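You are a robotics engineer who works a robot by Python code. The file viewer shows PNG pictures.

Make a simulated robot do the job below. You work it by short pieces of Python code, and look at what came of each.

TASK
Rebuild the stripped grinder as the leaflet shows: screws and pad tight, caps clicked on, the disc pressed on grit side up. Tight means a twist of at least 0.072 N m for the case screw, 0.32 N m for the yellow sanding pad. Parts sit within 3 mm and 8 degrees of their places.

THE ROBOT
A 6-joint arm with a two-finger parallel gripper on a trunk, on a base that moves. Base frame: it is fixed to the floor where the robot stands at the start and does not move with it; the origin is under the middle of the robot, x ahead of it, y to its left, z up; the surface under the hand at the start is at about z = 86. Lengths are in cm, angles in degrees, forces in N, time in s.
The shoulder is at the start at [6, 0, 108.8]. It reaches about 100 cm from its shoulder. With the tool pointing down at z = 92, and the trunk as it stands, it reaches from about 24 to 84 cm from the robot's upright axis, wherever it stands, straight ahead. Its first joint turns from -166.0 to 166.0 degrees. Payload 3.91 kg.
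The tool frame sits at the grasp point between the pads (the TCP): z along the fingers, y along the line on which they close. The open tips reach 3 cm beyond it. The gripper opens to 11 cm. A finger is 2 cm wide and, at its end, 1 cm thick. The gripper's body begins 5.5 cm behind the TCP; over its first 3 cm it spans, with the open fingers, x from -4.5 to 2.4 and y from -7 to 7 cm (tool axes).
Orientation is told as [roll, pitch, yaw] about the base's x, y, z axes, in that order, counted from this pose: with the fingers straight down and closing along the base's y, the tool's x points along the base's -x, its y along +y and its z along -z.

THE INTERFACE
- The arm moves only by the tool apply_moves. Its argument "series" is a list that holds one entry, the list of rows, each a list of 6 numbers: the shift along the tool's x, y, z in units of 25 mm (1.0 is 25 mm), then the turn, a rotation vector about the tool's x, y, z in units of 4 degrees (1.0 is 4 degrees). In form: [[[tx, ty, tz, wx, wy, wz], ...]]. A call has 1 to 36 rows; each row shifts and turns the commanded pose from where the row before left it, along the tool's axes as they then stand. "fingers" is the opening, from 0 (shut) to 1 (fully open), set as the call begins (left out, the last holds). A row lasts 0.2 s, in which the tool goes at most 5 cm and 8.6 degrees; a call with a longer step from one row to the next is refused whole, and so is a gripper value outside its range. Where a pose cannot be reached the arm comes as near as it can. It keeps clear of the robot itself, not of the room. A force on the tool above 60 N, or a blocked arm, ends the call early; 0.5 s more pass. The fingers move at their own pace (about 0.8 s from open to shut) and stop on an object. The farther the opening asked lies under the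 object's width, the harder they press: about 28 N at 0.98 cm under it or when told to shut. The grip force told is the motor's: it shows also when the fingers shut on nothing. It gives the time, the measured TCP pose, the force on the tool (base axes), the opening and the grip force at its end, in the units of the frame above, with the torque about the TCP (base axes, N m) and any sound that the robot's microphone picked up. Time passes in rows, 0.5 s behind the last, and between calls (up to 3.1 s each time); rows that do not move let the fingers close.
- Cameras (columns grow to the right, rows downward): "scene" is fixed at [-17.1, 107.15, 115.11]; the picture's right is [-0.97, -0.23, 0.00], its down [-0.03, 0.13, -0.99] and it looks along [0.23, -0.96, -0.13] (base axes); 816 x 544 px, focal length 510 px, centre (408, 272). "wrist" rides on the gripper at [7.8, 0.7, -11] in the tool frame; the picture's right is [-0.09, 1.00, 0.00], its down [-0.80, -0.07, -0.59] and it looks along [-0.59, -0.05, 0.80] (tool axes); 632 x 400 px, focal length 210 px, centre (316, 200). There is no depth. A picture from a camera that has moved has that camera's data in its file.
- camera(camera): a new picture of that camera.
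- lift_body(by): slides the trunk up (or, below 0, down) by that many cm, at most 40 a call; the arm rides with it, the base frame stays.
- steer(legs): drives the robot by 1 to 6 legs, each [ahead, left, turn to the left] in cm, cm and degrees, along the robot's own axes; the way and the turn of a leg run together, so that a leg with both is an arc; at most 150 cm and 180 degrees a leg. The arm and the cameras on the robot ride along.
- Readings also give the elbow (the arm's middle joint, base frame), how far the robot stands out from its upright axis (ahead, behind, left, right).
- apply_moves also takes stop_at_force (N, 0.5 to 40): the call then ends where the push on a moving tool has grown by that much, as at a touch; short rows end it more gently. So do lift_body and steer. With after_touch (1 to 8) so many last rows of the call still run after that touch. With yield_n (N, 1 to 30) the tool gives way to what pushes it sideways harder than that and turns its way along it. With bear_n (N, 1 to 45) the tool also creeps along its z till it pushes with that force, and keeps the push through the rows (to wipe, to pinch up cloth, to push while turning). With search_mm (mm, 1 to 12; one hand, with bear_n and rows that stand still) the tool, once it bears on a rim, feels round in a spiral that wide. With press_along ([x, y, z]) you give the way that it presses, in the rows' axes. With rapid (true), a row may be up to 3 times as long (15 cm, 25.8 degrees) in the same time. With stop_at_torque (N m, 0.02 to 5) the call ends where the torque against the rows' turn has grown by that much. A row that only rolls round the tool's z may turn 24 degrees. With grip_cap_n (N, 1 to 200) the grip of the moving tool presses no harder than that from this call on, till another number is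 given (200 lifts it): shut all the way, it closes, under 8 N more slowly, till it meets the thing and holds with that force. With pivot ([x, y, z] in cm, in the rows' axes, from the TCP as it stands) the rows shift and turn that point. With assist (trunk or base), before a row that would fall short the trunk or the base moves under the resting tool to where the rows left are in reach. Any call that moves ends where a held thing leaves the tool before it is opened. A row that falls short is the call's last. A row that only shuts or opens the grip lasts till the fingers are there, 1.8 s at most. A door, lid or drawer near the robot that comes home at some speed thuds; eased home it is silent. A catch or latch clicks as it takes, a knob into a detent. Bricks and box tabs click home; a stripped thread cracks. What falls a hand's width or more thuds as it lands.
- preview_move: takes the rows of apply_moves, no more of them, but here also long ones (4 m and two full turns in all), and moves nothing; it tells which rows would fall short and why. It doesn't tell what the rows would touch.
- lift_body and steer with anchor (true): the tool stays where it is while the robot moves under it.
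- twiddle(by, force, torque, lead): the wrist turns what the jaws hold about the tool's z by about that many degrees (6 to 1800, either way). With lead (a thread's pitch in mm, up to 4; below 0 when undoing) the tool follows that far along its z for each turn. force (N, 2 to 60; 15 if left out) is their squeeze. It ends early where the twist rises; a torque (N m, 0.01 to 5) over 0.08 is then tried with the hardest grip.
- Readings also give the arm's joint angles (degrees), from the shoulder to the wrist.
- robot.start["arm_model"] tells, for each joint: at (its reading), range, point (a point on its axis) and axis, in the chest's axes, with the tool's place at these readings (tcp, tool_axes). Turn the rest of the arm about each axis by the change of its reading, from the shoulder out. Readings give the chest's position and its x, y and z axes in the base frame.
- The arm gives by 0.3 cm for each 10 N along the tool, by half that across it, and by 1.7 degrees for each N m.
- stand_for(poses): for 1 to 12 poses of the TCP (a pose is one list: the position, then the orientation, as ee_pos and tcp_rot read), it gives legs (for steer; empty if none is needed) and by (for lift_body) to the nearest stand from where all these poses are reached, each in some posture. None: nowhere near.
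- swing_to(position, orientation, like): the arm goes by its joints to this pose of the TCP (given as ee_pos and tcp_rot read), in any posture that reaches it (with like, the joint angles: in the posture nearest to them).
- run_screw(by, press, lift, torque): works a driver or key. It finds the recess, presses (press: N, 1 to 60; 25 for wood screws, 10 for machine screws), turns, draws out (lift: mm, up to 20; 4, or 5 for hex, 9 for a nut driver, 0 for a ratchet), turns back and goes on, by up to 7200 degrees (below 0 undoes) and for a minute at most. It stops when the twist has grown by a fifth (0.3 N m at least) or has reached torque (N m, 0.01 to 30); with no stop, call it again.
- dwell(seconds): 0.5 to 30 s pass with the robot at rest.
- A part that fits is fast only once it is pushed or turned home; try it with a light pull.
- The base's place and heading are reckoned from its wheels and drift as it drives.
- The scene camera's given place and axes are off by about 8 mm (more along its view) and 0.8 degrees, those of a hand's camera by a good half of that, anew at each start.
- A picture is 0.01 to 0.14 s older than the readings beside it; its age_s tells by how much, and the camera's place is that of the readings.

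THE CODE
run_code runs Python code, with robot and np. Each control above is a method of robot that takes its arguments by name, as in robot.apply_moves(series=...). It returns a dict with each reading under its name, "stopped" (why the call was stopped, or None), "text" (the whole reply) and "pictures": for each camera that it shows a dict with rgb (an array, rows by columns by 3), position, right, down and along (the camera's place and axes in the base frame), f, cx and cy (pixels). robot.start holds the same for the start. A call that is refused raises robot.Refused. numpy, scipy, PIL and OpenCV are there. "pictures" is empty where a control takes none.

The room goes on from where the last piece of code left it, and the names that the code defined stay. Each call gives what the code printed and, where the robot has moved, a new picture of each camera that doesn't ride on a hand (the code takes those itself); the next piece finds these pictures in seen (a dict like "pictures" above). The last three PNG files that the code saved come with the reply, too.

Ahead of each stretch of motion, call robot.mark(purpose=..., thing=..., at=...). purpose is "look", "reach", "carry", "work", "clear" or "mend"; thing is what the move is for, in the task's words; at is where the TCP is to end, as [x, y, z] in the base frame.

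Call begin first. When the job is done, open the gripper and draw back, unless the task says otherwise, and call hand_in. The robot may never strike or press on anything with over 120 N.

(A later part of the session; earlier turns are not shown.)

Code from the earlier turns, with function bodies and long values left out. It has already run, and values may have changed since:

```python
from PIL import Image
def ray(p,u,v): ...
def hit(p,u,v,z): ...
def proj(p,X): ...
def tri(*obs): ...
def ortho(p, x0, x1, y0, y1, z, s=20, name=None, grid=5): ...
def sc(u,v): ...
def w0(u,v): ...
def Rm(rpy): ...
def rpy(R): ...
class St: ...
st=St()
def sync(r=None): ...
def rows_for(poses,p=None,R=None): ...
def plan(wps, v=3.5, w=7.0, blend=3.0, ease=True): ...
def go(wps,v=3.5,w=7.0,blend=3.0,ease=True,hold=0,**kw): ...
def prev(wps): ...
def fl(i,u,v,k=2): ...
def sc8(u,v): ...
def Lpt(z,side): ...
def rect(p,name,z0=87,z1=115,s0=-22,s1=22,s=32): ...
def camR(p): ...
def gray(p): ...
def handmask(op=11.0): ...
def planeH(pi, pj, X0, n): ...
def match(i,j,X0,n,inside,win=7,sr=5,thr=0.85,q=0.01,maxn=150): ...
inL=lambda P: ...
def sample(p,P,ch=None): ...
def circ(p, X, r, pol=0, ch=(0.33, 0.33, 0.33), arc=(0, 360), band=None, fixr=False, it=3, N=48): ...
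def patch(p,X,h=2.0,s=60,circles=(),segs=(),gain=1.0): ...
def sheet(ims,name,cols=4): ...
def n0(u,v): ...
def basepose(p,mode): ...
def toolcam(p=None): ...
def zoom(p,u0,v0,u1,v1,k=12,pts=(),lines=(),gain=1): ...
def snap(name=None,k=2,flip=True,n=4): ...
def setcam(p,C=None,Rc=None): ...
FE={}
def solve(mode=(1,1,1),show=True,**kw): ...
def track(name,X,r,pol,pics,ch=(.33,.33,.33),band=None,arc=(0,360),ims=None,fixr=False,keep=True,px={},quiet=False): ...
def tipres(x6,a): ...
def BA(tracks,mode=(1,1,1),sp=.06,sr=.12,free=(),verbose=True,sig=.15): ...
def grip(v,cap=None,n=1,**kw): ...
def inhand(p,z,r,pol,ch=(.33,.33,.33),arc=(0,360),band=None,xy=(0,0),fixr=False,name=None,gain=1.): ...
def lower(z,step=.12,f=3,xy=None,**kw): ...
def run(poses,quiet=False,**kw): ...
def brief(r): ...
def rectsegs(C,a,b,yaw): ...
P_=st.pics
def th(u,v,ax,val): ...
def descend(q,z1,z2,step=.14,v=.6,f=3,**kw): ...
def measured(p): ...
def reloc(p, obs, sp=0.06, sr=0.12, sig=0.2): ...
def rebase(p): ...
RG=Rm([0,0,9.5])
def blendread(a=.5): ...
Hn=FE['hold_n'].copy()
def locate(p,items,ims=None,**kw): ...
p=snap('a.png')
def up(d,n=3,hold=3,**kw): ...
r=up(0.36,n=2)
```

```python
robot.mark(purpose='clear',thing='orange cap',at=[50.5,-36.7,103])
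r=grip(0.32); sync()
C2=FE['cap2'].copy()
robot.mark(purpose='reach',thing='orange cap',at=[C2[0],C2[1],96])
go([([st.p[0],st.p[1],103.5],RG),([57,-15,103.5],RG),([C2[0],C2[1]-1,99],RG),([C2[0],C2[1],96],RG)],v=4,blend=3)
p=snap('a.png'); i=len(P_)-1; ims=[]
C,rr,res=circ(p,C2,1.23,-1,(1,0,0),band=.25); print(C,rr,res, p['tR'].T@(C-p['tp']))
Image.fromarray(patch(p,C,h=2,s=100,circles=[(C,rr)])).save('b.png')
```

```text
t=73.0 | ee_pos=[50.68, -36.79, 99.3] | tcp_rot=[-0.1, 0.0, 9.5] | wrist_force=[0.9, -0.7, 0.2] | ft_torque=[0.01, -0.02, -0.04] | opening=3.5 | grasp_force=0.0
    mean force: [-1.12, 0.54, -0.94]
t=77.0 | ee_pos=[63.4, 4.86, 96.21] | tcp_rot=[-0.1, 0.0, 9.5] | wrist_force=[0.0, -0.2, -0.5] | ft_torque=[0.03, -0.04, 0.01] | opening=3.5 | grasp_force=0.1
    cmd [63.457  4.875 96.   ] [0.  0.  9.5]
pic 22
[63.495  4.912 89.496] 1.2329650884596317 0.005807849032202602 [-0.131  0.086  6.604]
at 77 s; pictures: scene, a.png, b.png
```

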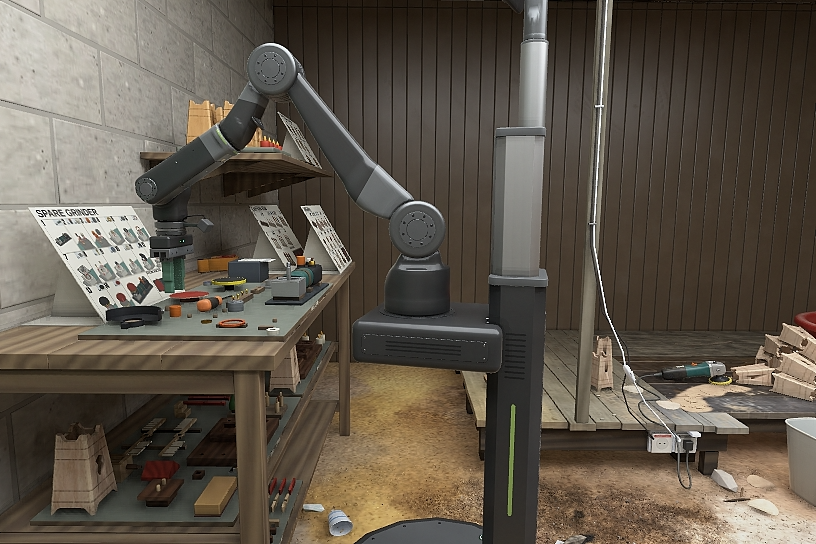

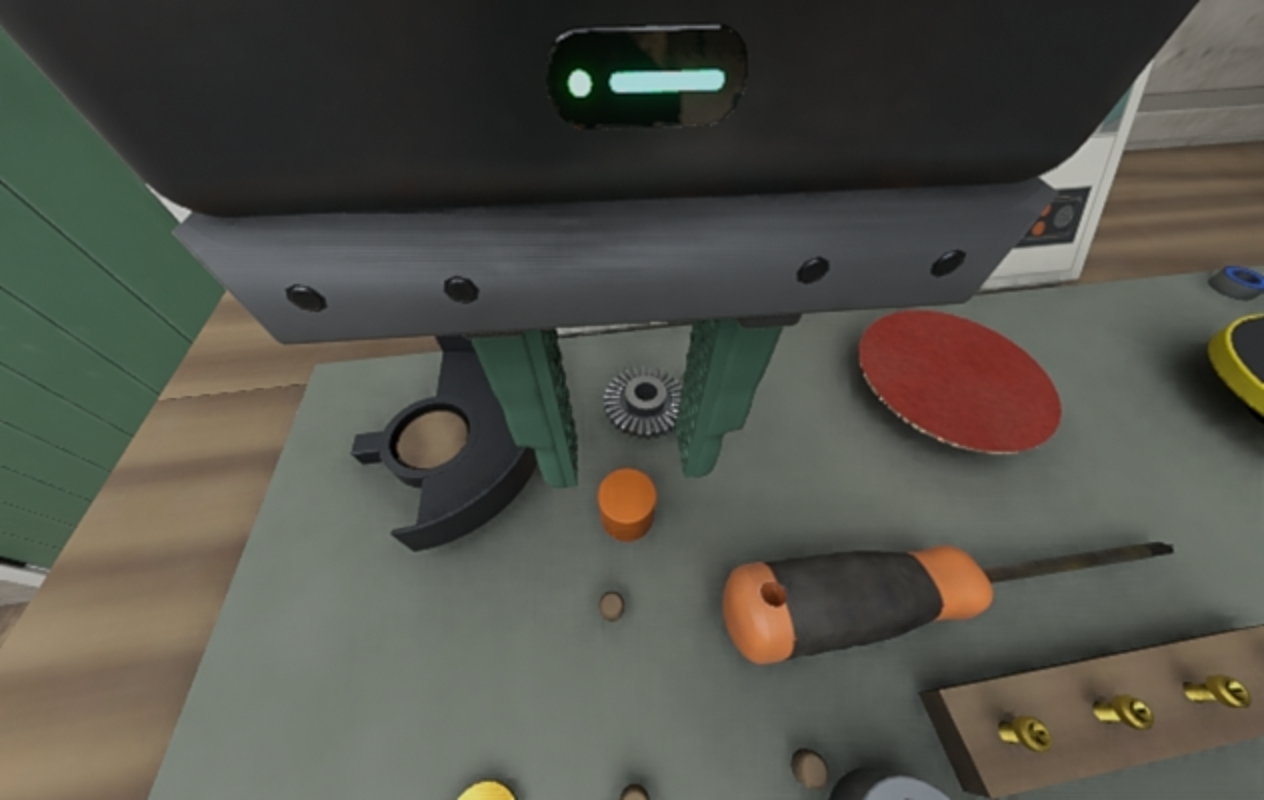

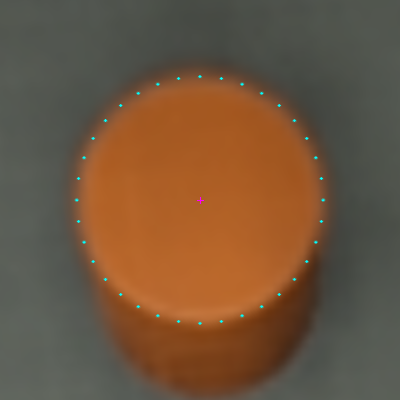

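```python
rebase(p); C2=C.copy()
robot.mark(purpose='reach',thing='orange cap',at=[C2[0],C2[1],91.2])
go([([C2[0],C2[1],93.5],RG),([C2[0],C2[1],91.2],RG)],v=1.5,blend=1,quiet=True)
grip(0); blendread(.4)
robot.mark(purpose='carry',thing='orange cap',at=[Hn[0],Hn[1],102.5])
go([([C2[0],C2[1],96],RG),([56,-12,104],RG),([Hn[0],Hn[1]+3,104],RG),([Hn[0],Hn[1],102.5],RG)],v=3.5,blend=3)
p=snap('a.png')
ims=[]; locate(p,[('h_fl',.26,1),('h_fr',.26,1),('h_nr',.26,1)],ims)
ims+=[patch(p,Hn,h=1.5,s=100,circles=[(Hn,.85)])]
sheet(ims,'b.png',5)
o=inhand(p,1.78,1.22,-1,ch=(1,0,0),arc=(-60,60),band=.15,fixr=True)
o2=inhand(p,4.0,1.22,-1,ch=(1,-1,0),arc=(125,235),band=.15,fixr=True)
```

```text
t=79.3 | ee_pos=[63.45, 4.92, 91.25] | tcp_rot=[0.5, 0.1, 9.6] | wrist_force=[-0.4, 0.2, 0.1] | ft_torque=[0.02, 0.02, 0.01] | opening=2.4 | grasp_force=27.9
    mean force: [-0.11, -0.29, 0.01]
t=83.7 | ee_pos=[47.11, -37.23, 102.33] | tcp_rot=[-0.1, 0.1, 9.5] | wrist_force=[0.0, 0.5, 0.5] | ft_torque=[-0.02, -0.02, -0.02] | opening=2.4 | grasp_force=28.6
    cmd [ 47.141 -37.34  102.5  ] [0.  0.  9.5]
pic 23
  h_fl [-0.002  0.1    0.   ] 0.246 0.017
  h_fr [-0.013  0.065  0.   ] 0.243 0.009
  h_nr [-0.019  0.05   0.   ] 0.266 0.014
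reloc [ 47.102 -37.338 102.337] [-0.113  0.086  9.436] shift [ 0.029 -0.014 -0.007 -0.032 -0.011 -0.044] res [-0.3 -0.2 -0.1  0.3  0.2  0.1]
in hand [ 0.001 -0.04   1.78 ] r 1.22 res 0.012
in hand [-0.031  0.016  4.   ] r 1.22 res 0.015
at 84 s; pictures: scene, a.png, b.png
```

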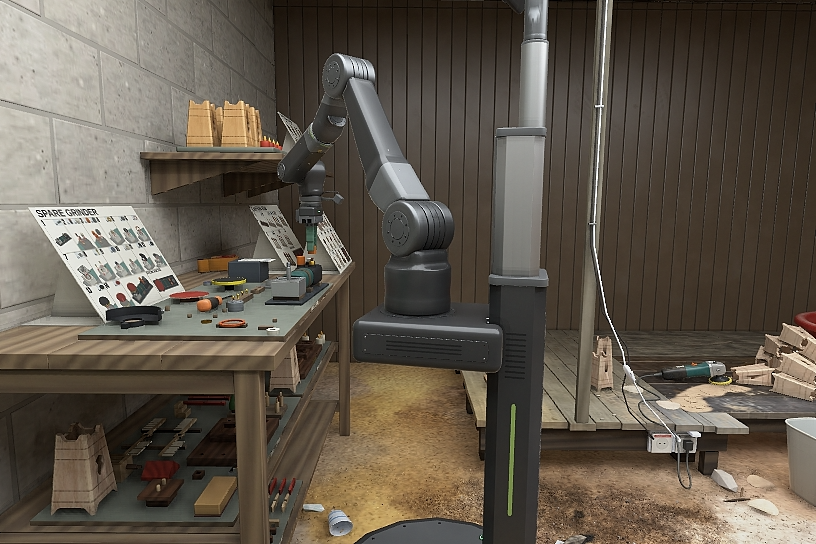

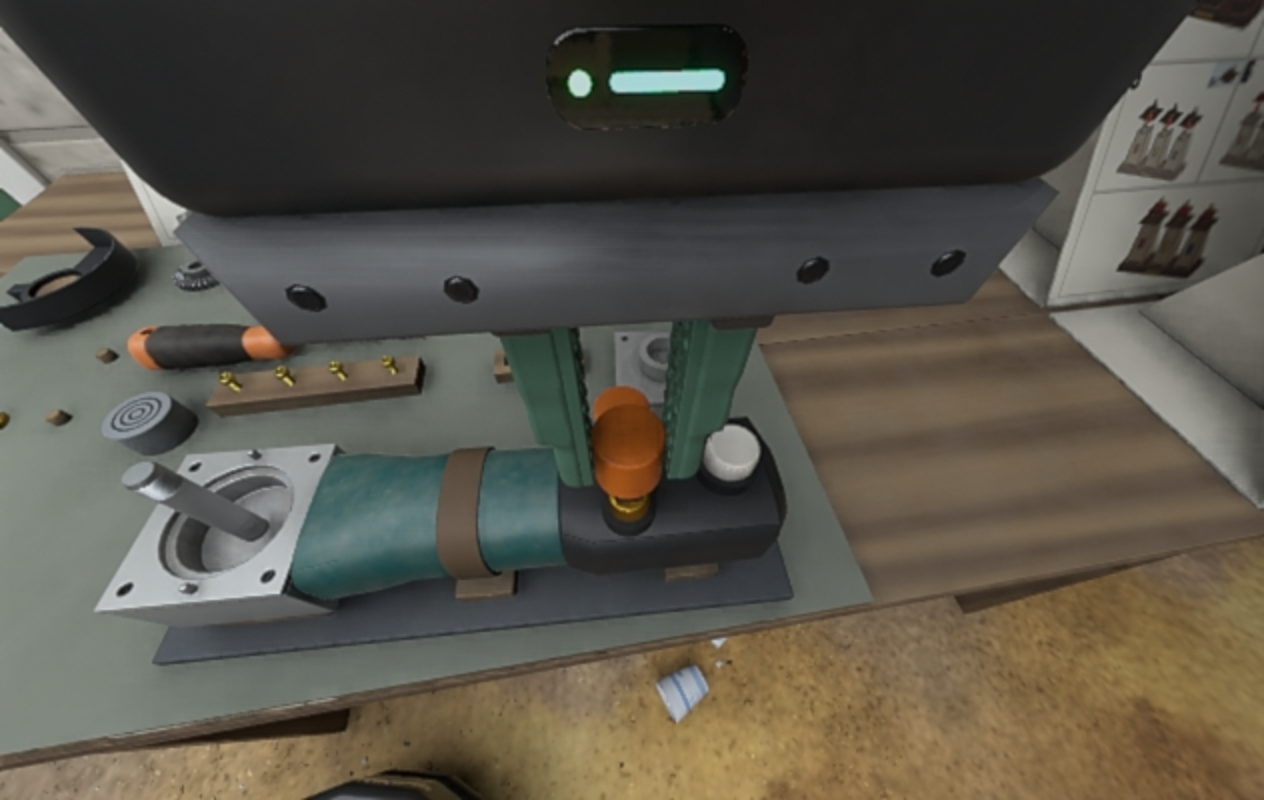

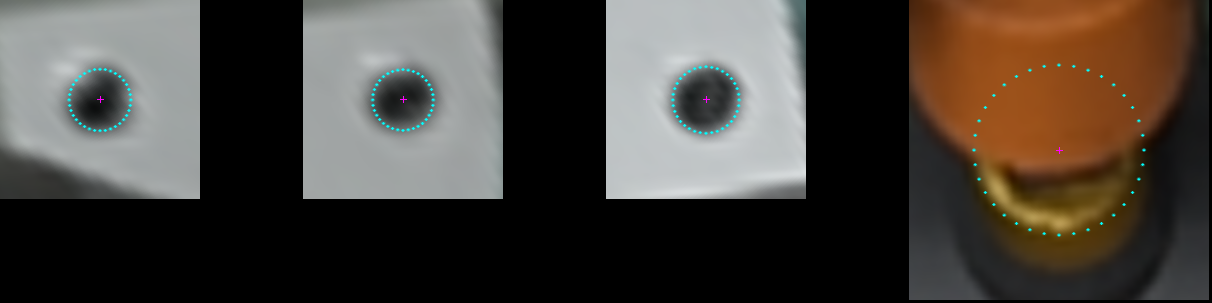

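```python
rebase(p); q=Hn.copy()
robot.mark(purpose='carry',thing='orange cap',at=[q[0],q[1],99.3])
ps=plan([([q[0],q[1],101.1],RG)],v=.6,ease=False)+[(np.array([q[0],q[1],z]),RG) for z in np.arange(100.9,98.7,-.16)]
r=run(ps,stop_at_force=4)
def press(f,n=6,**kw):
    r=robot.apply_moves(series=[[[0.]*6]*n],bear_n=f,**kw); st.last=r; brief(r); return r
if r['ee_pos'][2]<99.6:
    robot.mark(purpose='work',thing='orange cap',at=[q[0],q[1],99.1])
    r=press(20)
p=snap('a.png')
```

```text
t=86.5 | ee_pos=[47.03, -37.3, 100.1] | tcp_rot=[-0.1, 0.1, 9.5] | wrist_force=[0.0, -0.4, -0.5] | ft_torque=[-0.01, 0.05, 0.02] | opening=2.4 | grasp_force=27.9
    stopped in row 11: the force on the tool changed by as much as was asked; the commanded pose now lies on the row's line, as far along as the tool got
    cmd [ 47.141 -37.34  100.1  ] [0.  0.  9.5]
pic 24
at 86 s; pictures: scene, a.png
```

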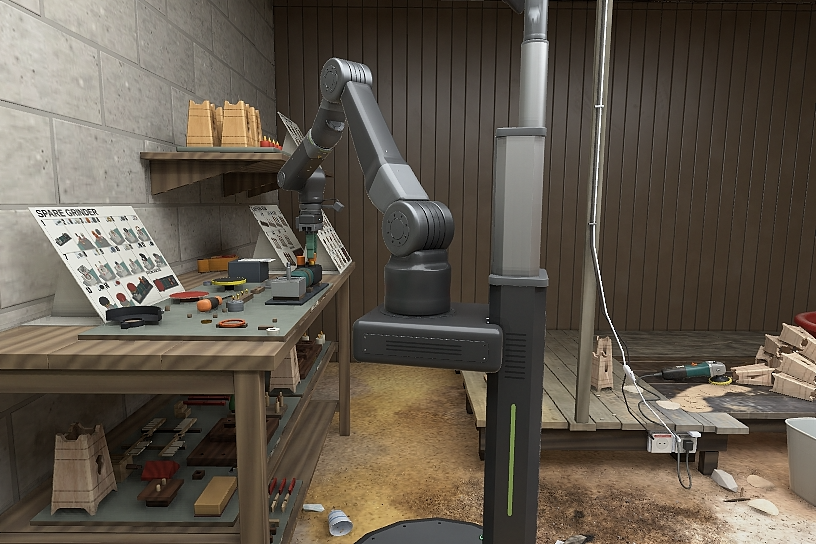

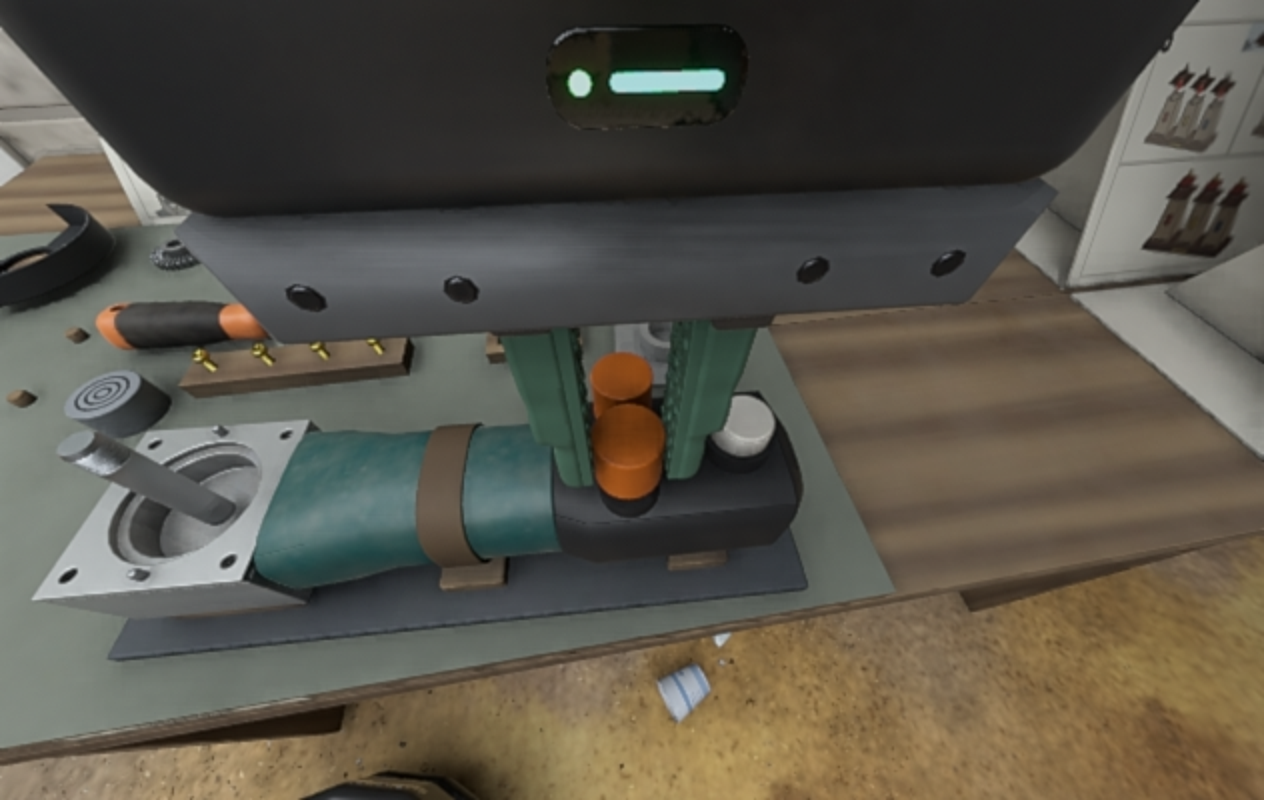

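```python
robot.mark(purpose='work',thing='orange cap',at=[q[0]-.1,q[1]+.07,99.15])
r=press(20,n=4,search_mm=2.5)
p=snap('a.png')
o=inhand(p,1.78,1.22,-1,ch=(1,0,0),arc=(-60,60),band=.15,fixr=True)
```

```text
t=93.8 | ee_pos=[47.08, -37.43, 98.89] | tcp_rot=[1.8, 0.3, 9.1] | wrist_force=[-1.4, 2.7, 0.1] | ft_torque=[-0.24, -0.07, 0.01] | opening=2.4 | grasp_force=27.7
    mean force: [0.05, 0.07, 7.83]
    the tool went since the first touch: [0.07, -0.13, -0.29]
    heard: snap
    stopped in row 4: it sank and bears again, or is held from two sides; the commanded pose is now the measured one
pic 25
in hand [-0.067 -0.142  1.777] r 1.22 res 0.0
at 94 s; pictures: scene, a.png
```

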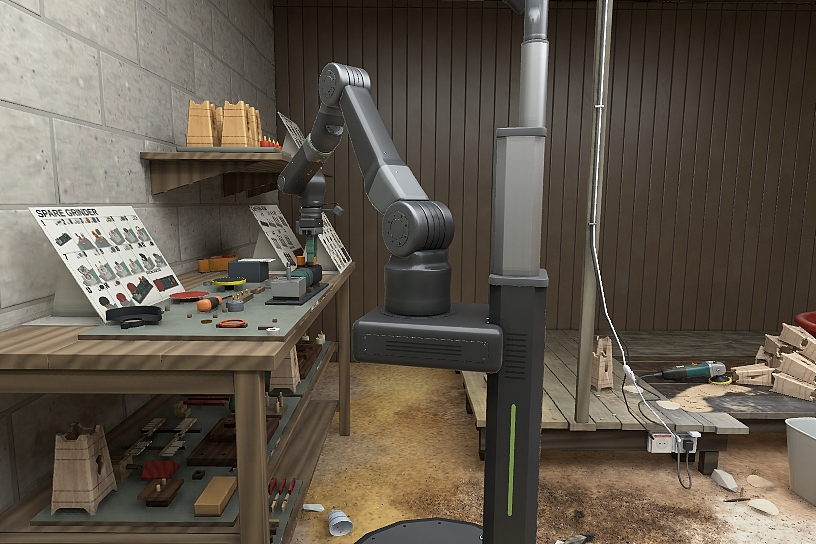

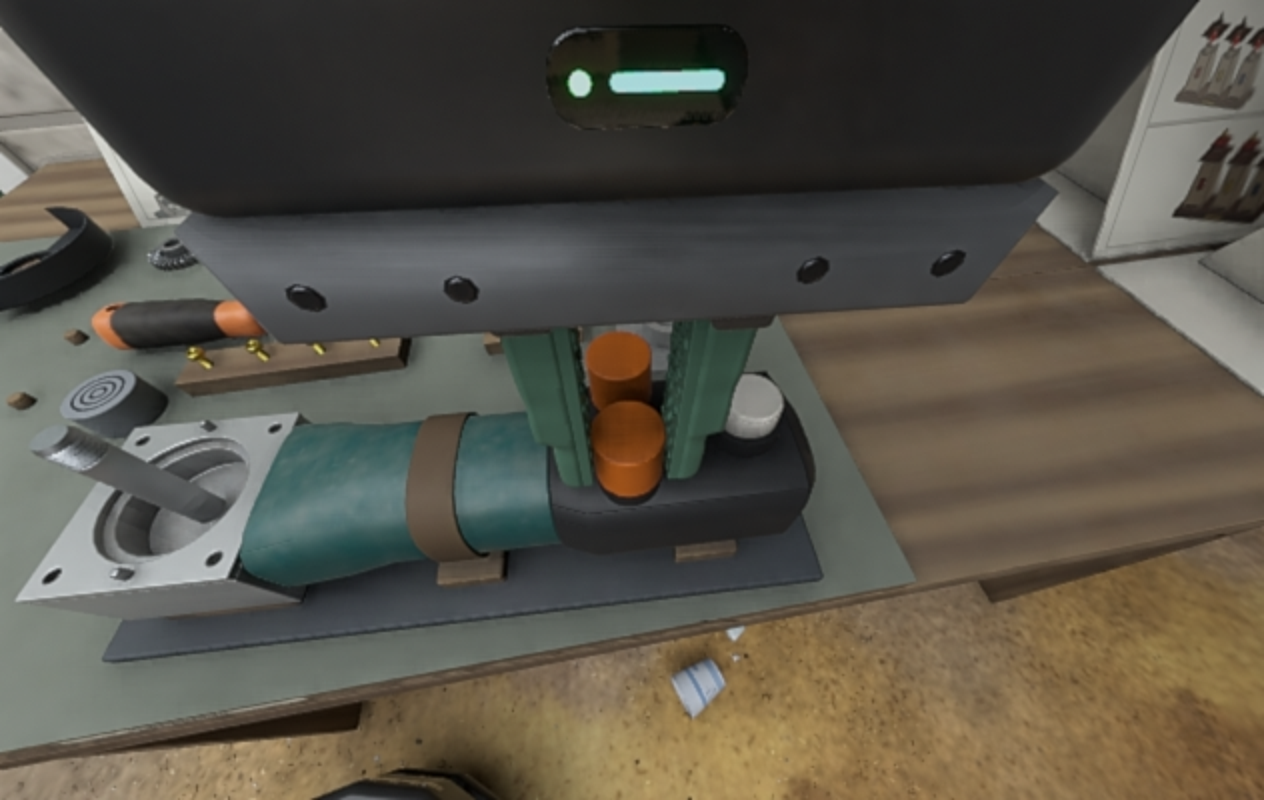

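```python
r=up(0.16,n=2)
```

```text
t=94.9 | ee_pos=[47.09, -37.43, 98.89] | tcp_rot=[1.7, 0.5, 9.3] | wrist_force=[-2.1, 0.1, -2.5] | ft_torque=[-0.19, -0.05, 0.04] | opening=2.4 | grasp_force=28.0
    mean force: [-2.41, 1.03, -3.09]
at 95 s; pictures: scene
```

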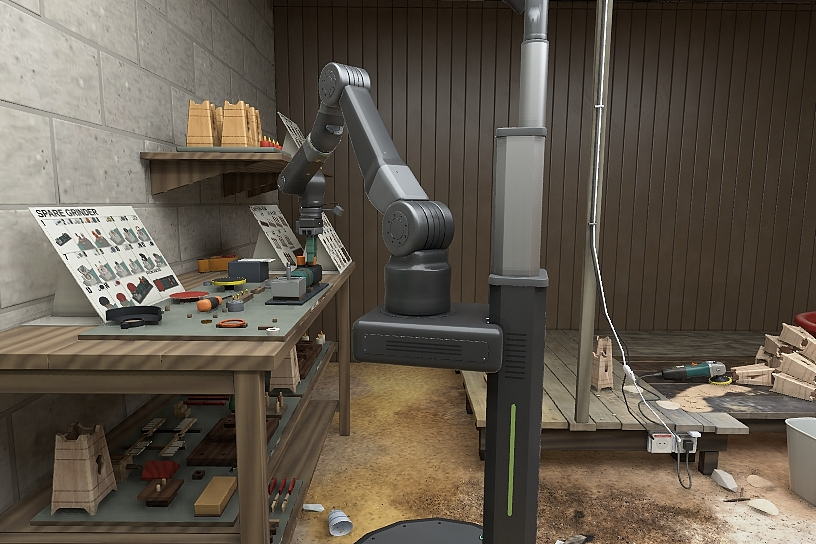

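```python
robot.mark(purpose='clear',thing='orange cap',at=[47.1,-37.4,103])
r=grip(0.32); sync()
V=FE['vent'].copy(); RS=Rm([0,0,-80.5])
robot.mark(purpose='reach',thing='grey vent cap',at=[V[0],V[1],96.5])
ps=plan([([st.p[0],st.p[1],104],RG),([52,-17,104.5],[0,0,-55]),([V[0],V[1]-1,100],RS),([V[0],V[1],96.5],RS)],v=3.5,w=8,blend=3)
run(ps[:3],quiet=True); run(ps[3:],fingers=0.45)
p=snap('a.png'); i=len(P_)-1; ims=[]
p['cp'],p['cR']=measured(p)
track('vent',V,1.89,-1,[i,18,19,20],ims=ims,band=.3)
for j in(19,20,23,24):
    for n in('h_fl','h_fr','h_nr','h_nl'):
        if not(j==20 and n=='h_nl'): track(n,FE[n],.26,1,[j],band=.15,quiet=True)
solve((.5,1,1)); sheet(ims,'b.png')
print(p['tp'],rpy(p['tR']))
```

```text
t=95.8 | ee_pos=[47.35, -37.49, 99.24] | tcp_rot=[1.8, 0.5, 9.1] | wrist_force=[0.0, -0.2, -0.7] | ft_torque=[-0.01, 0.04, 0.01] | opening=3.49 | grasp_force=0.0
    mean force: [-0.92, 0.61, -1.11]
t=100.6 | ee_pos=[53.31, -4.37, 96.39] | tcp_rot=[0.2, 0.0, -80.5] | wrist_force=[0.5, 0.2, -0.2] | ft_torque=[0.02, 0.02, 0.0] | opening=4.93 | grasp_force=0.0
    cmd [53.199 -4.238 96.5  ] [  0.    0.  -80.5]
pic 26
vent 26 [53.227 -4.205 89.341] 1.882 0.007
vent 18 [53.06  -4.195 89.341] 1.879 0.014
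vent 19 [53.192 -4.162 89.341] 1.876 0.018
vent 20 [53.179 -4.003 89.341] 1.879 0.017
mode (0.5, 1, 1) cost 85.8 med px 0.04 tips [-0.026  0.09  -0.019] [-0.1 -0.2  0.1 -0.   0.1 -0.1 -0.3 -0.6  0.  -0.1  0.   0.2  0.1  0.1]
 dt [-0.546 -0.074  0.791] +- [0.032 0.022 0.052] dr [0.28  0.037 0.265] +- [0.055 0.081 0.06 ]
h_fl [ 48.104 -15.291  93.285] [(5, 0.01), (6, 0.07), (1, 0.04), (19, 0.05), (20, 0.04), (23, 0.17), (24, 0.03)]
h_fr [ 49.068 -21.005  93.286] [(5, 0.1), (6, 0.05), (1, 0.07), (7, 0.02), (19, 0.07), (20, 0.05), (23, 0.04), (24, 0.05)]
h_nl [ 42.391 -16.262  93.288] [(5, 0.06), (6, 0.01), (19, 0.05), (23, 0.13), (24, 0.04)]
h_nr [ 43.353 -21.972  93.288] [(5, 0.01), (6, 0.03), (19, 0.03), (20, 0.02), (23, 0.05), (24, 0.01)]
washer [52.638  8.639 87.432] [(0, 0.03), (1, 0.04)]
cap1 [48.76   5.213 89.427] [(0, 0.02), (1, 0.04), (5, 0.11), (17, 0.03)]
cap2 [63.447  4.864 89.476] [(0, 0.02), (1, 0.05), (5, 0.08)]
vent [53.182 -4.243 89.335] [(0, 0.05), (1, 0.11), (5, 0.06), (17, 0.01), (26, 0.02), (18, 0.02), (19, 0.07), (20, 0.04)]
filt [ 59.119 -22.509  89.095] [(0, 0.18), (1, 0.1), (5, 0.08), (6, 0.08)]
c_nl [ 58.575 -36.383  87.694] [(1, 0.09), (5, 0.14), (8, 0.02), (9, 0.09), (12, 0.01), (15, 0.0)]
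c_nr [ 59.275 -42.157  87.675] [(1, 0.18), (5, 0.06), (8, 0.0), (9, 0.08), (12, 0.09), (15, 0.07)]
c_fl [ 64.337 -35.69   87.706] [(1, 0.03), (5, 0.09), (8, 0.03), (9, 0.02), (12, 0.08), (15, 0.05)]
pad [ 71.743 -30.888  90.283] [(0, 0.2), (1, 0.19), (5, 0.21)]
oring [44.538 11.167 88.196] [(0, 0.04), (1, 0.05), (17, 0.03)]
sp [ 45.735 -18.636  97.851] [(5, 0.03), (6, 0.03)]
hold_f [ 50.536 -36.792  95.857] [(5, 0.06), (8, 0.06), (9, 0.07)]
hold_n [ 47.137 -37.348  95.975] [(5, 0.07), (8, 0.08), (9, 0.04)]
sock [ 49.655 -41.791  95.31 ] [(5, 0.22), (8, 0.14)]
s4 [ 58.78  -18.9    89.908] [(6, 0.0), (7, 0.0)]
s3 [ 57.996 -15.465  90.029] [(6, 0.01), (7, 0.01)]
[53.133 -4.391 96.394] [  0.163  -0.015 -80.471]
at 101 s; pictures: scene, a.png, b.png
```

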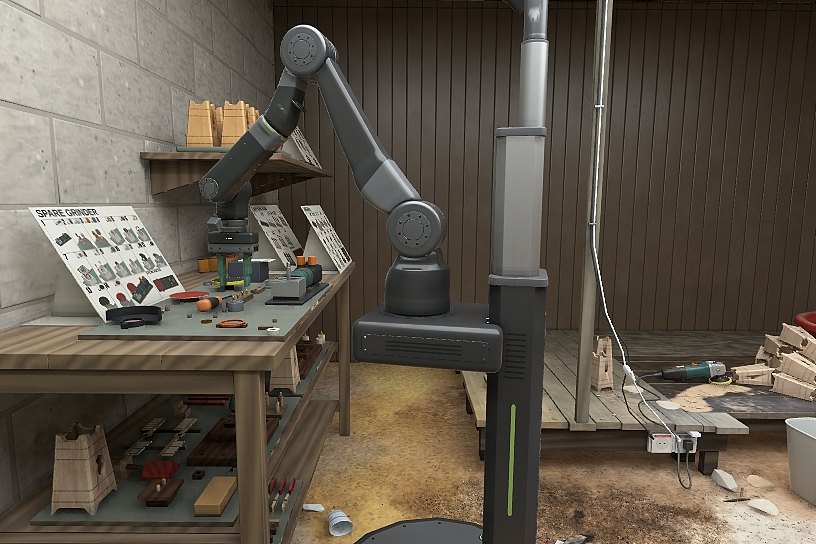

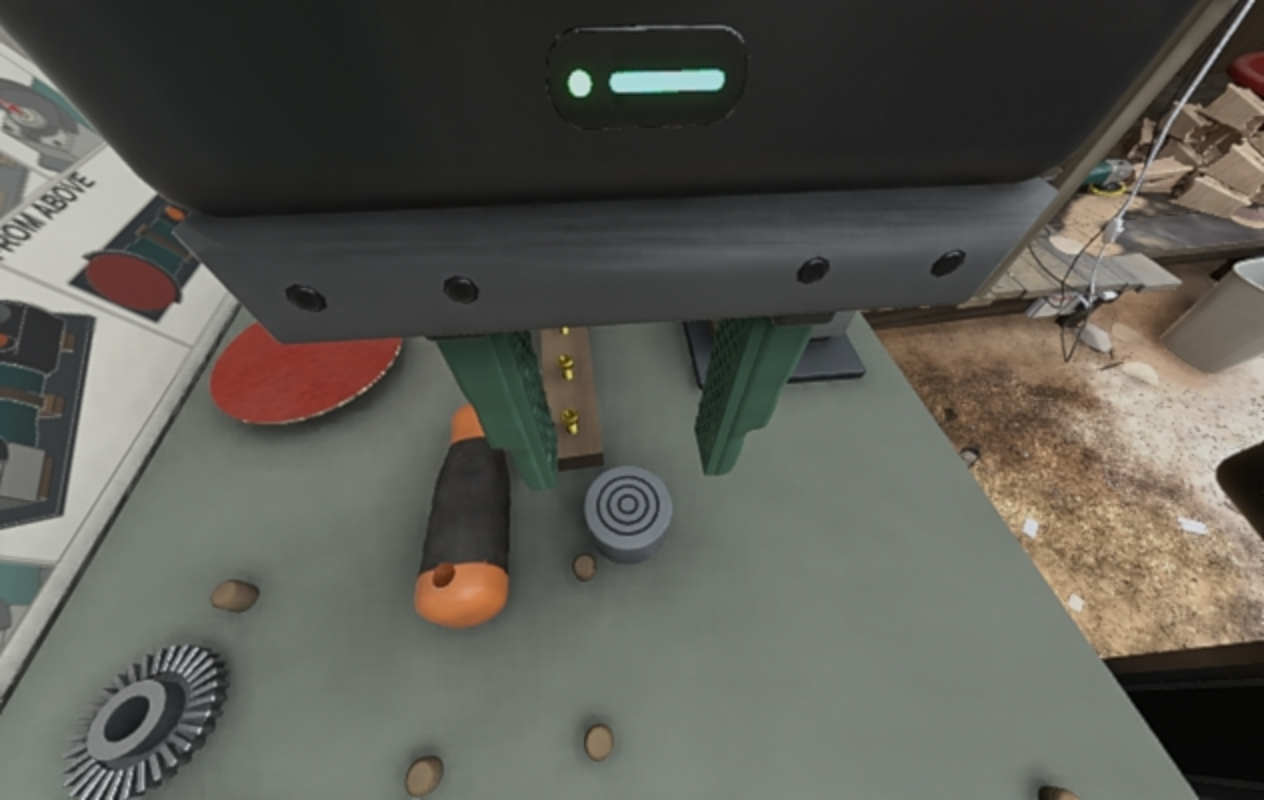

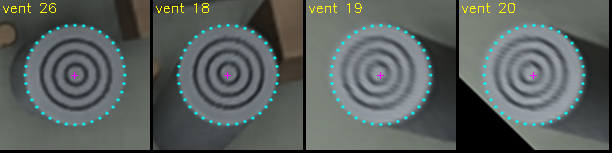

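```python
rebase(p); V=FE['vent'].copy(); SK=FE['sock'].copy()
robot.mark(purpose='reach',thing='grey vent cap',at=[V[0],V[1],91.1])
go([([V[0],V[1],93.5],RS),([V[0],V[1],91.1],RS)],v=1.5,blend=1,quiet=True)
grip(0); blendread(.4); pg=snap()
robot.mark(purpose='carry',thing='grey vent cap',at=[SK[0],SK[1],102.8])
go([([V[0],V[1],96],RS),([53,-14,103.5],RS),([SK[0]+1,SK[1]+3,104],RS),([SK[0],SK[1],102.8],RS)],v=3.5,blend=3)
p=snap('a.png')
ims=[]; locate(p,[('c_nl',.27,1),('c_fl',.27,1),('c_nr',.27,1)],ims)
for j in(5,8,19,20):
    C,rr,res=circ(P_[j],SK,1.55,0,band=.12,arc=(0,360)); print(j,C,rr,res); ims.append(patch(P_[j],SK,h=2.2,s=60,circles=[(SK,1.55)],gain=2.5))
ims.append(patch(p,SK,h=2.2,s=60,circles=[(SK,1.55)],gain=2.5))
sheet(ims,'b.png',4)
print(pg['tp'])
o=inhand(p,pg['tp'][2]-V[2],1.88,-1,arc=(-60,60),band=.15,fixr=True,name='c.png')
o=inhand(p,pg['tp'][2]-V[2],.93,1,band=.1)
```

```text
t=103.1 | ee_pos=[53.09, -4.19, 91.23] | tcp_rot=[0.1, 0.0, -80.5] | wrist_force=[-0.1, 0.8, 1.2] | ft_torque=[0.02, -0.03, 0.03] | opening=3.67 | grasp_force=28.1
    mean force: [-0.19, -0.36, 0.76]
pic 27
t=107.2 | ee_pos=[49.64, -41.52, 102.84] | tcp_rot=[-0.3, 0.3, -80.4] | wrist_force=[0.0, -0.1, -0.1] | ft_torque=[0.01, -0.02, -0.01] | opening=3.67 | grasp_force=28.3
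    cmd [ 49.655 -41.791 102.8  ] [  0.    0.  -80.5]
pic 28
  c_nl [-0.008  0.024  0.   ] 0.265 0.005
  c_fl [-0.004  0.015  0.   ] 0.266 0.006
  c_nr [-0.013  0.015  0.   ] 0.266 0.01
reloc [ 49.66  -41.648 102.751] [ -0.258   0.174 -80.47 ] shift [ 0.02  -0.048  0.012 -0.046 -0.029 -0.026] res [-0.1  0.3  0.  -0.   0.2  0.1]
5 [ 49.657 -41.817  95.31 ] 1.557464893176653 0.008348233920226544
8 [ 49.659 -41.816  95.31 ] 1.5557699550037045 0.006805703457910751
19 [ 49.667 -41.806  95.31 ] 1.5879484399690884 0.009304140767912345
20 [ 49.663 -41.8    95.31 ] 1.564423897109907 0.005501019479090787
[53.1   -4.191 91.179]
in hand [0.087 0.035 1.844] r 1.88 res 0.013
in hand [-0.131  0.013  1.844] r 0.912 res 0.005
at 107 s; pictures: scene, a.png, b.png, c.png
```

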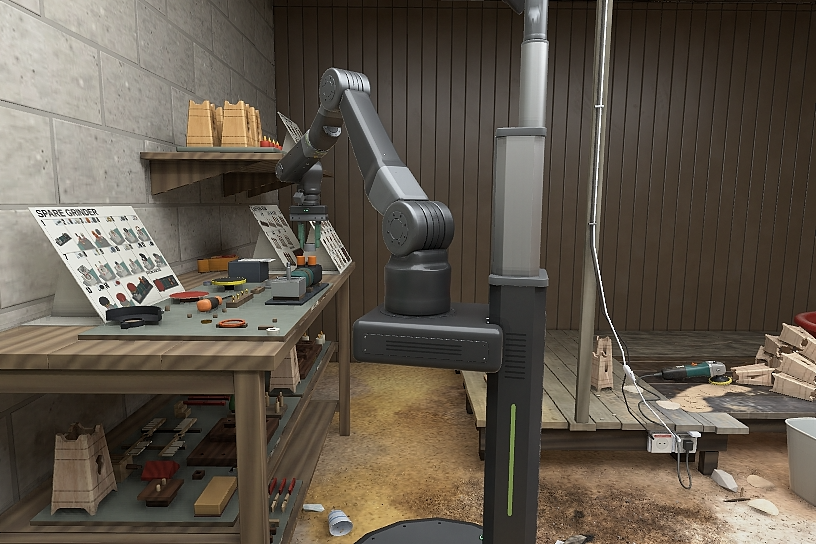

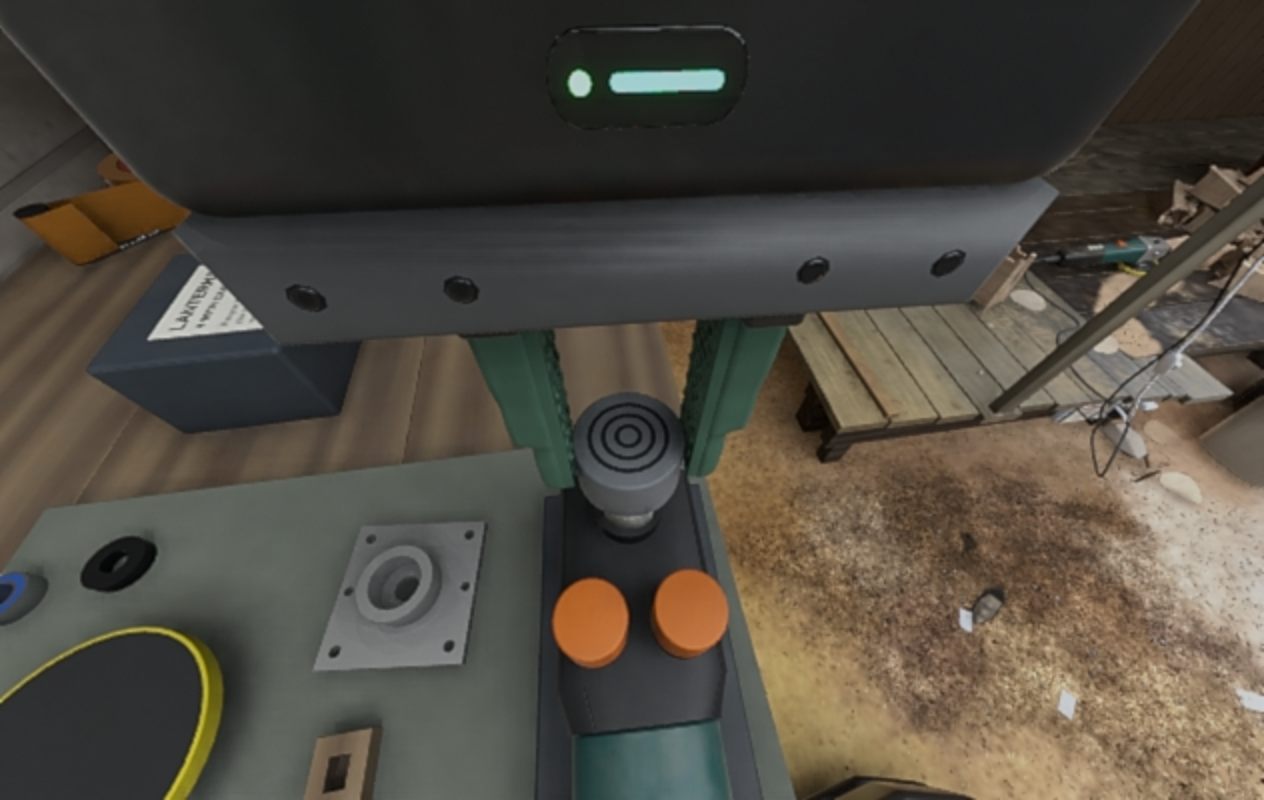

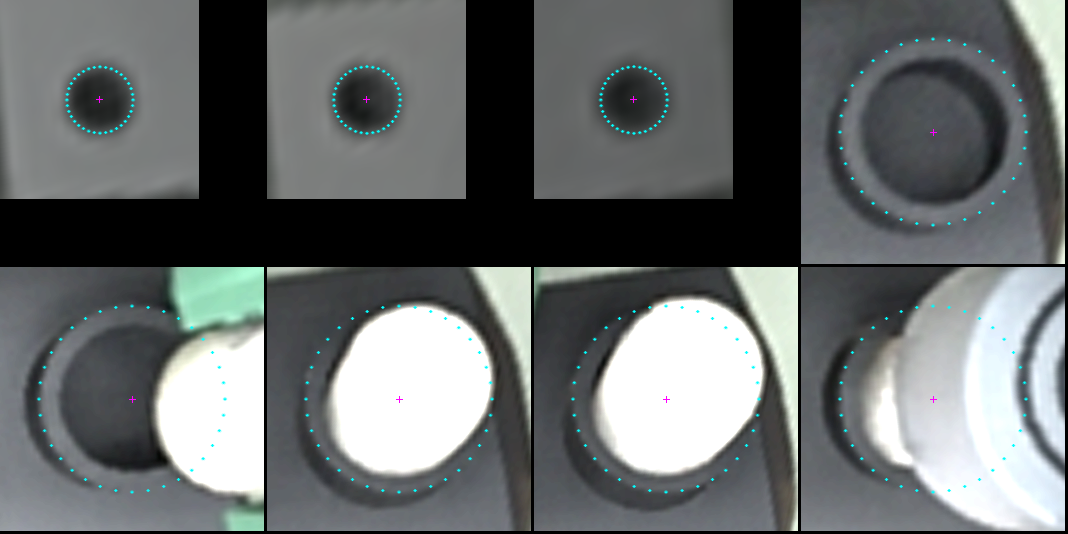

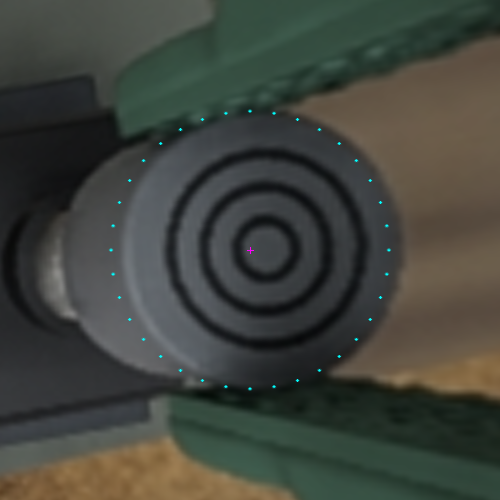

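```python
o2=inhand(p,3.98,1.88,-1,arc=(130,230),band=.15,fixr=True,xy=(-.1,0))
o1=inhand(p,1.844,1.88,-1,arc=(-50,50),band=.12,fixr=True,xy=(-.12,0))
rebase(p); q=np.array([49.66,-41.81,0])-RS@np.array([-0.10,0.01,0]); print(q)
robot.mark(purpose='carry',thing='grey vent cap',at=[q[0],q[1],98.6])
ps=plan([([q[0],q[1],100.8],RS)],v=.7,ease=False)+[(np.array([q[0],q[1],z]),RS) for z in np.arange(100.6,98.0,-.17)]
r=run(ps,stop_at_force=4)
p=snap('a.png')
```

```text
in hand [-0.003  0.025  3.98 ] r 1.88 res 0.008
in hand [-0.252  0.014  1.844] r 1.88 res 0.013
[ 49.634 -41.713   0.   ]
t=110.6 | ee_pos=[49.6, -41.86, 99.4] | tcp_rot=[0.1, -0.1, -80.4] | wrist_force=[0.2, -0.5, 0.2] | ft_torque=[0.0, 0.0, 0.03] | opening=3.67 | grasp_force=28.1
    stopped in row 14: the force on the tool changed by as much as was asked; the commanded pose now lies on the row's line, as far along as the tool got
    cmd [ 49.634 -41.713  99.4  ] [  0.    0.  -80.5]
pic 29
at 111 s; pictures: scene, a.png
```

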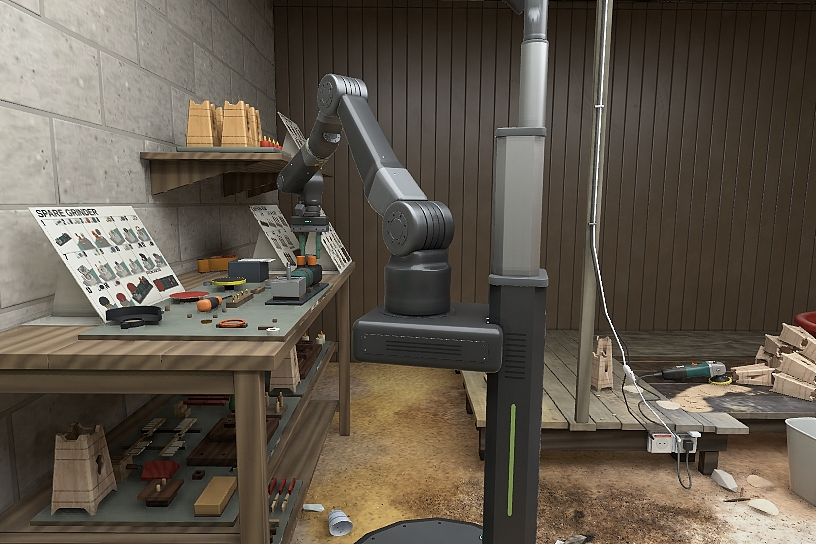

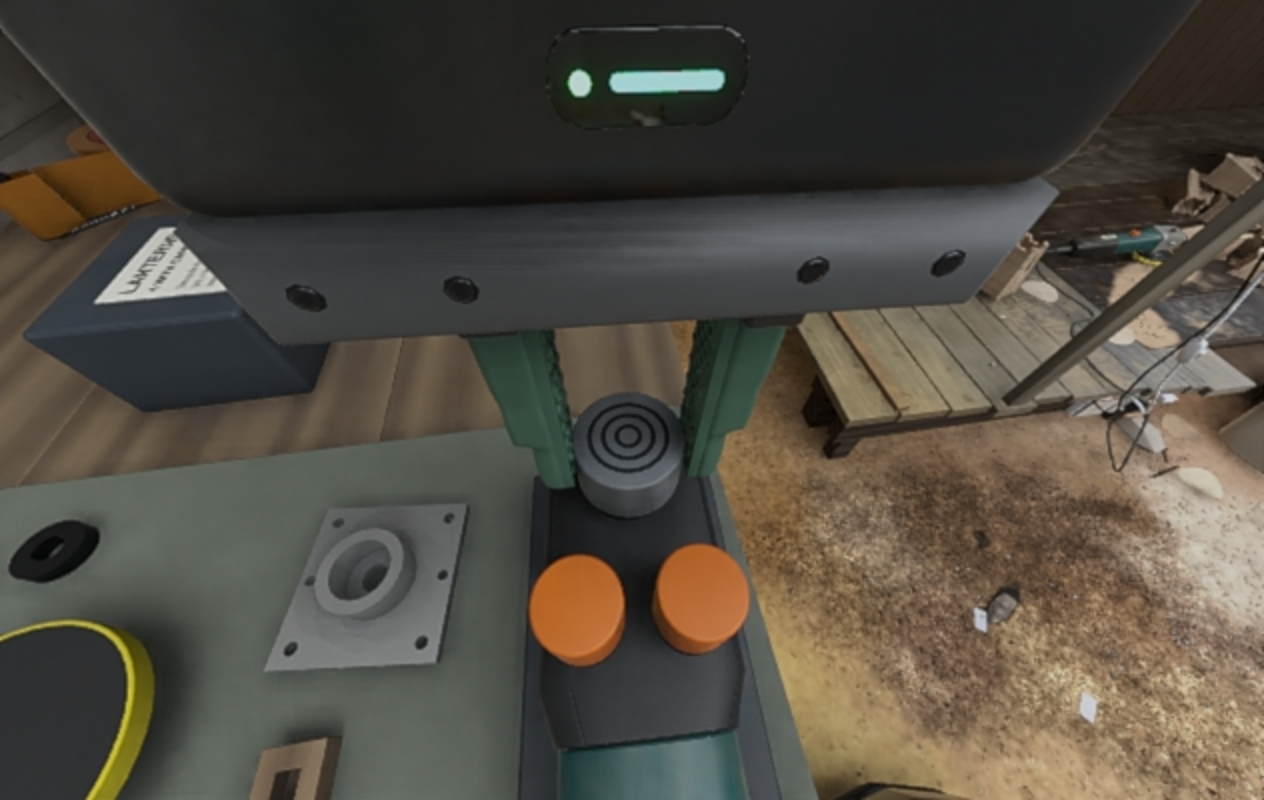

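```python
locate(p,[('c_nl',.27,1),('c_fl',.27,1),('c_nr',.27,1)])
for z in(1.75,1.85):
  for r_,pol in((.48,1),(.91,1),(1.35,1)):
    o=inhand(p,z,r_,pol,band=.08,xy=(-.13,0)); print('   world',p['tp']+p['tR']@o)
o2=inhand(p,4.05,1.88,-1,arc=(120,240),band=.15,fixr=True,xy=(-.1,0),name='b.png'); print('   world',p['tp']+p['tR']@o2)
for n in('hold_f','hold_n'):
    X=FE[n].copy(); X[2]=97.4; print(n,FE[n],circ(p,X,1.22,-1,(1,0,0),band=.2),circ(P_[28],X,1.22,-1,(1,0,0),band=.2))
```

```text
c_nl [0.069 0.016 0.   ] 0.271 0.003
  c_fl [ 0.067 -0.002  0.   ] 0.277 0.006
  c_nr [0.052 0.004 0.   ] 0.273 0.006
reloc [ 49.562 -41.833  99.419] [  0.029  -0.081 -80.421] shift [-0.036  0.01  -0.016  0.002  0.039  0.039] res [-0.4  0.2  0.  -0.3  0.1 -0.1]
in hand [-0.075  0.016  1.75 ] r 0.459 res 0.005
   world [ 49.591 -41.906  97.669]
in hand [-0.074  0.017  1.75 ] r 0.906 res 0.005
   world [ 49.592 -41.906  97.669]
in hand [-0.075  0.016  1.75 ] r 1.352 res 0.005
   world [ 49.591 -41.907  97.669]
in hand [-0.136  0.011  1.85 ] r 0.462 res 0.005
   world [ 49.597 -41.968  97.569]
in hand [-0.135  0.012  1.85 ] r 0.913 res 0.005
   world [ 49.597 -41.967  97.569]
in hand [-0.136  0.011  1.85 ] r 1.364 res 0.005
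   world [ 49.596 -41.968  97.569]
in hand [-0.042  0.01   4.05 ] r 1.88 res 0.009
   world [ 49.582 -41.878  95.369]
hold_f [ 50.536 -36.792  95.857] (array([ 50.556, -36.782,  97.4  ]), np.float64(1.2509533210767232), 0.005556978436379088) (array([ 50.537, -36.767,  97.4  ]), np.float64(1.2475541032528372), 0.005919858725852899)
hold_n [ 47.137 -37.348  95.975] (array([ 47.194, -37.355,  97.4  ]), np.float64(1.237072583355422), 0.004284801575659515) (array([ 47.181, -37.33 ,  97.4  ]), np.float64(1.2351996563081304), 0.0058961349416854734)
at 111 s; pictures: b.png
```

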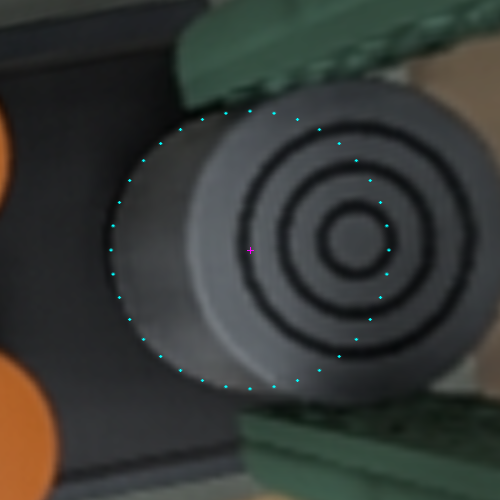

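```python
rebase(p); q=st.p+np.array([0.08,0.09,0])
robot.mark(purpose='carry',thing='grey vent cap',at=[q[0],q[1],98.6])
ps=[(q+[0,0,0.03],RS)]*2+[(np.array([q[0],q[1],z]),RS) for z in np.arange(99.3,98.0,-.15)]
r=run(ps,stop_at_force=4)
p=snap('a.png')
```

```text
t=113.3 | ee_pos=[49.76, -41.7, 98.63] | tcp_rot=[0.1, -0.1, -80.4] | wrist_force=[0.1, 0.0, 0.0] | ft_torque=[-0.03, -0.05, 0.03] | opening=3.67 | grasp_force=28.3
    stopped in row 11: the force on the tool changed by as much as was asked; the commanded pose now lies on the row's line, as far along as the tool got
    cmd [ 49.642 -41.743  98.63 ] [  0.    0.  -80.5]
pic 30
at 113 s; pictures: scene, a.png
```

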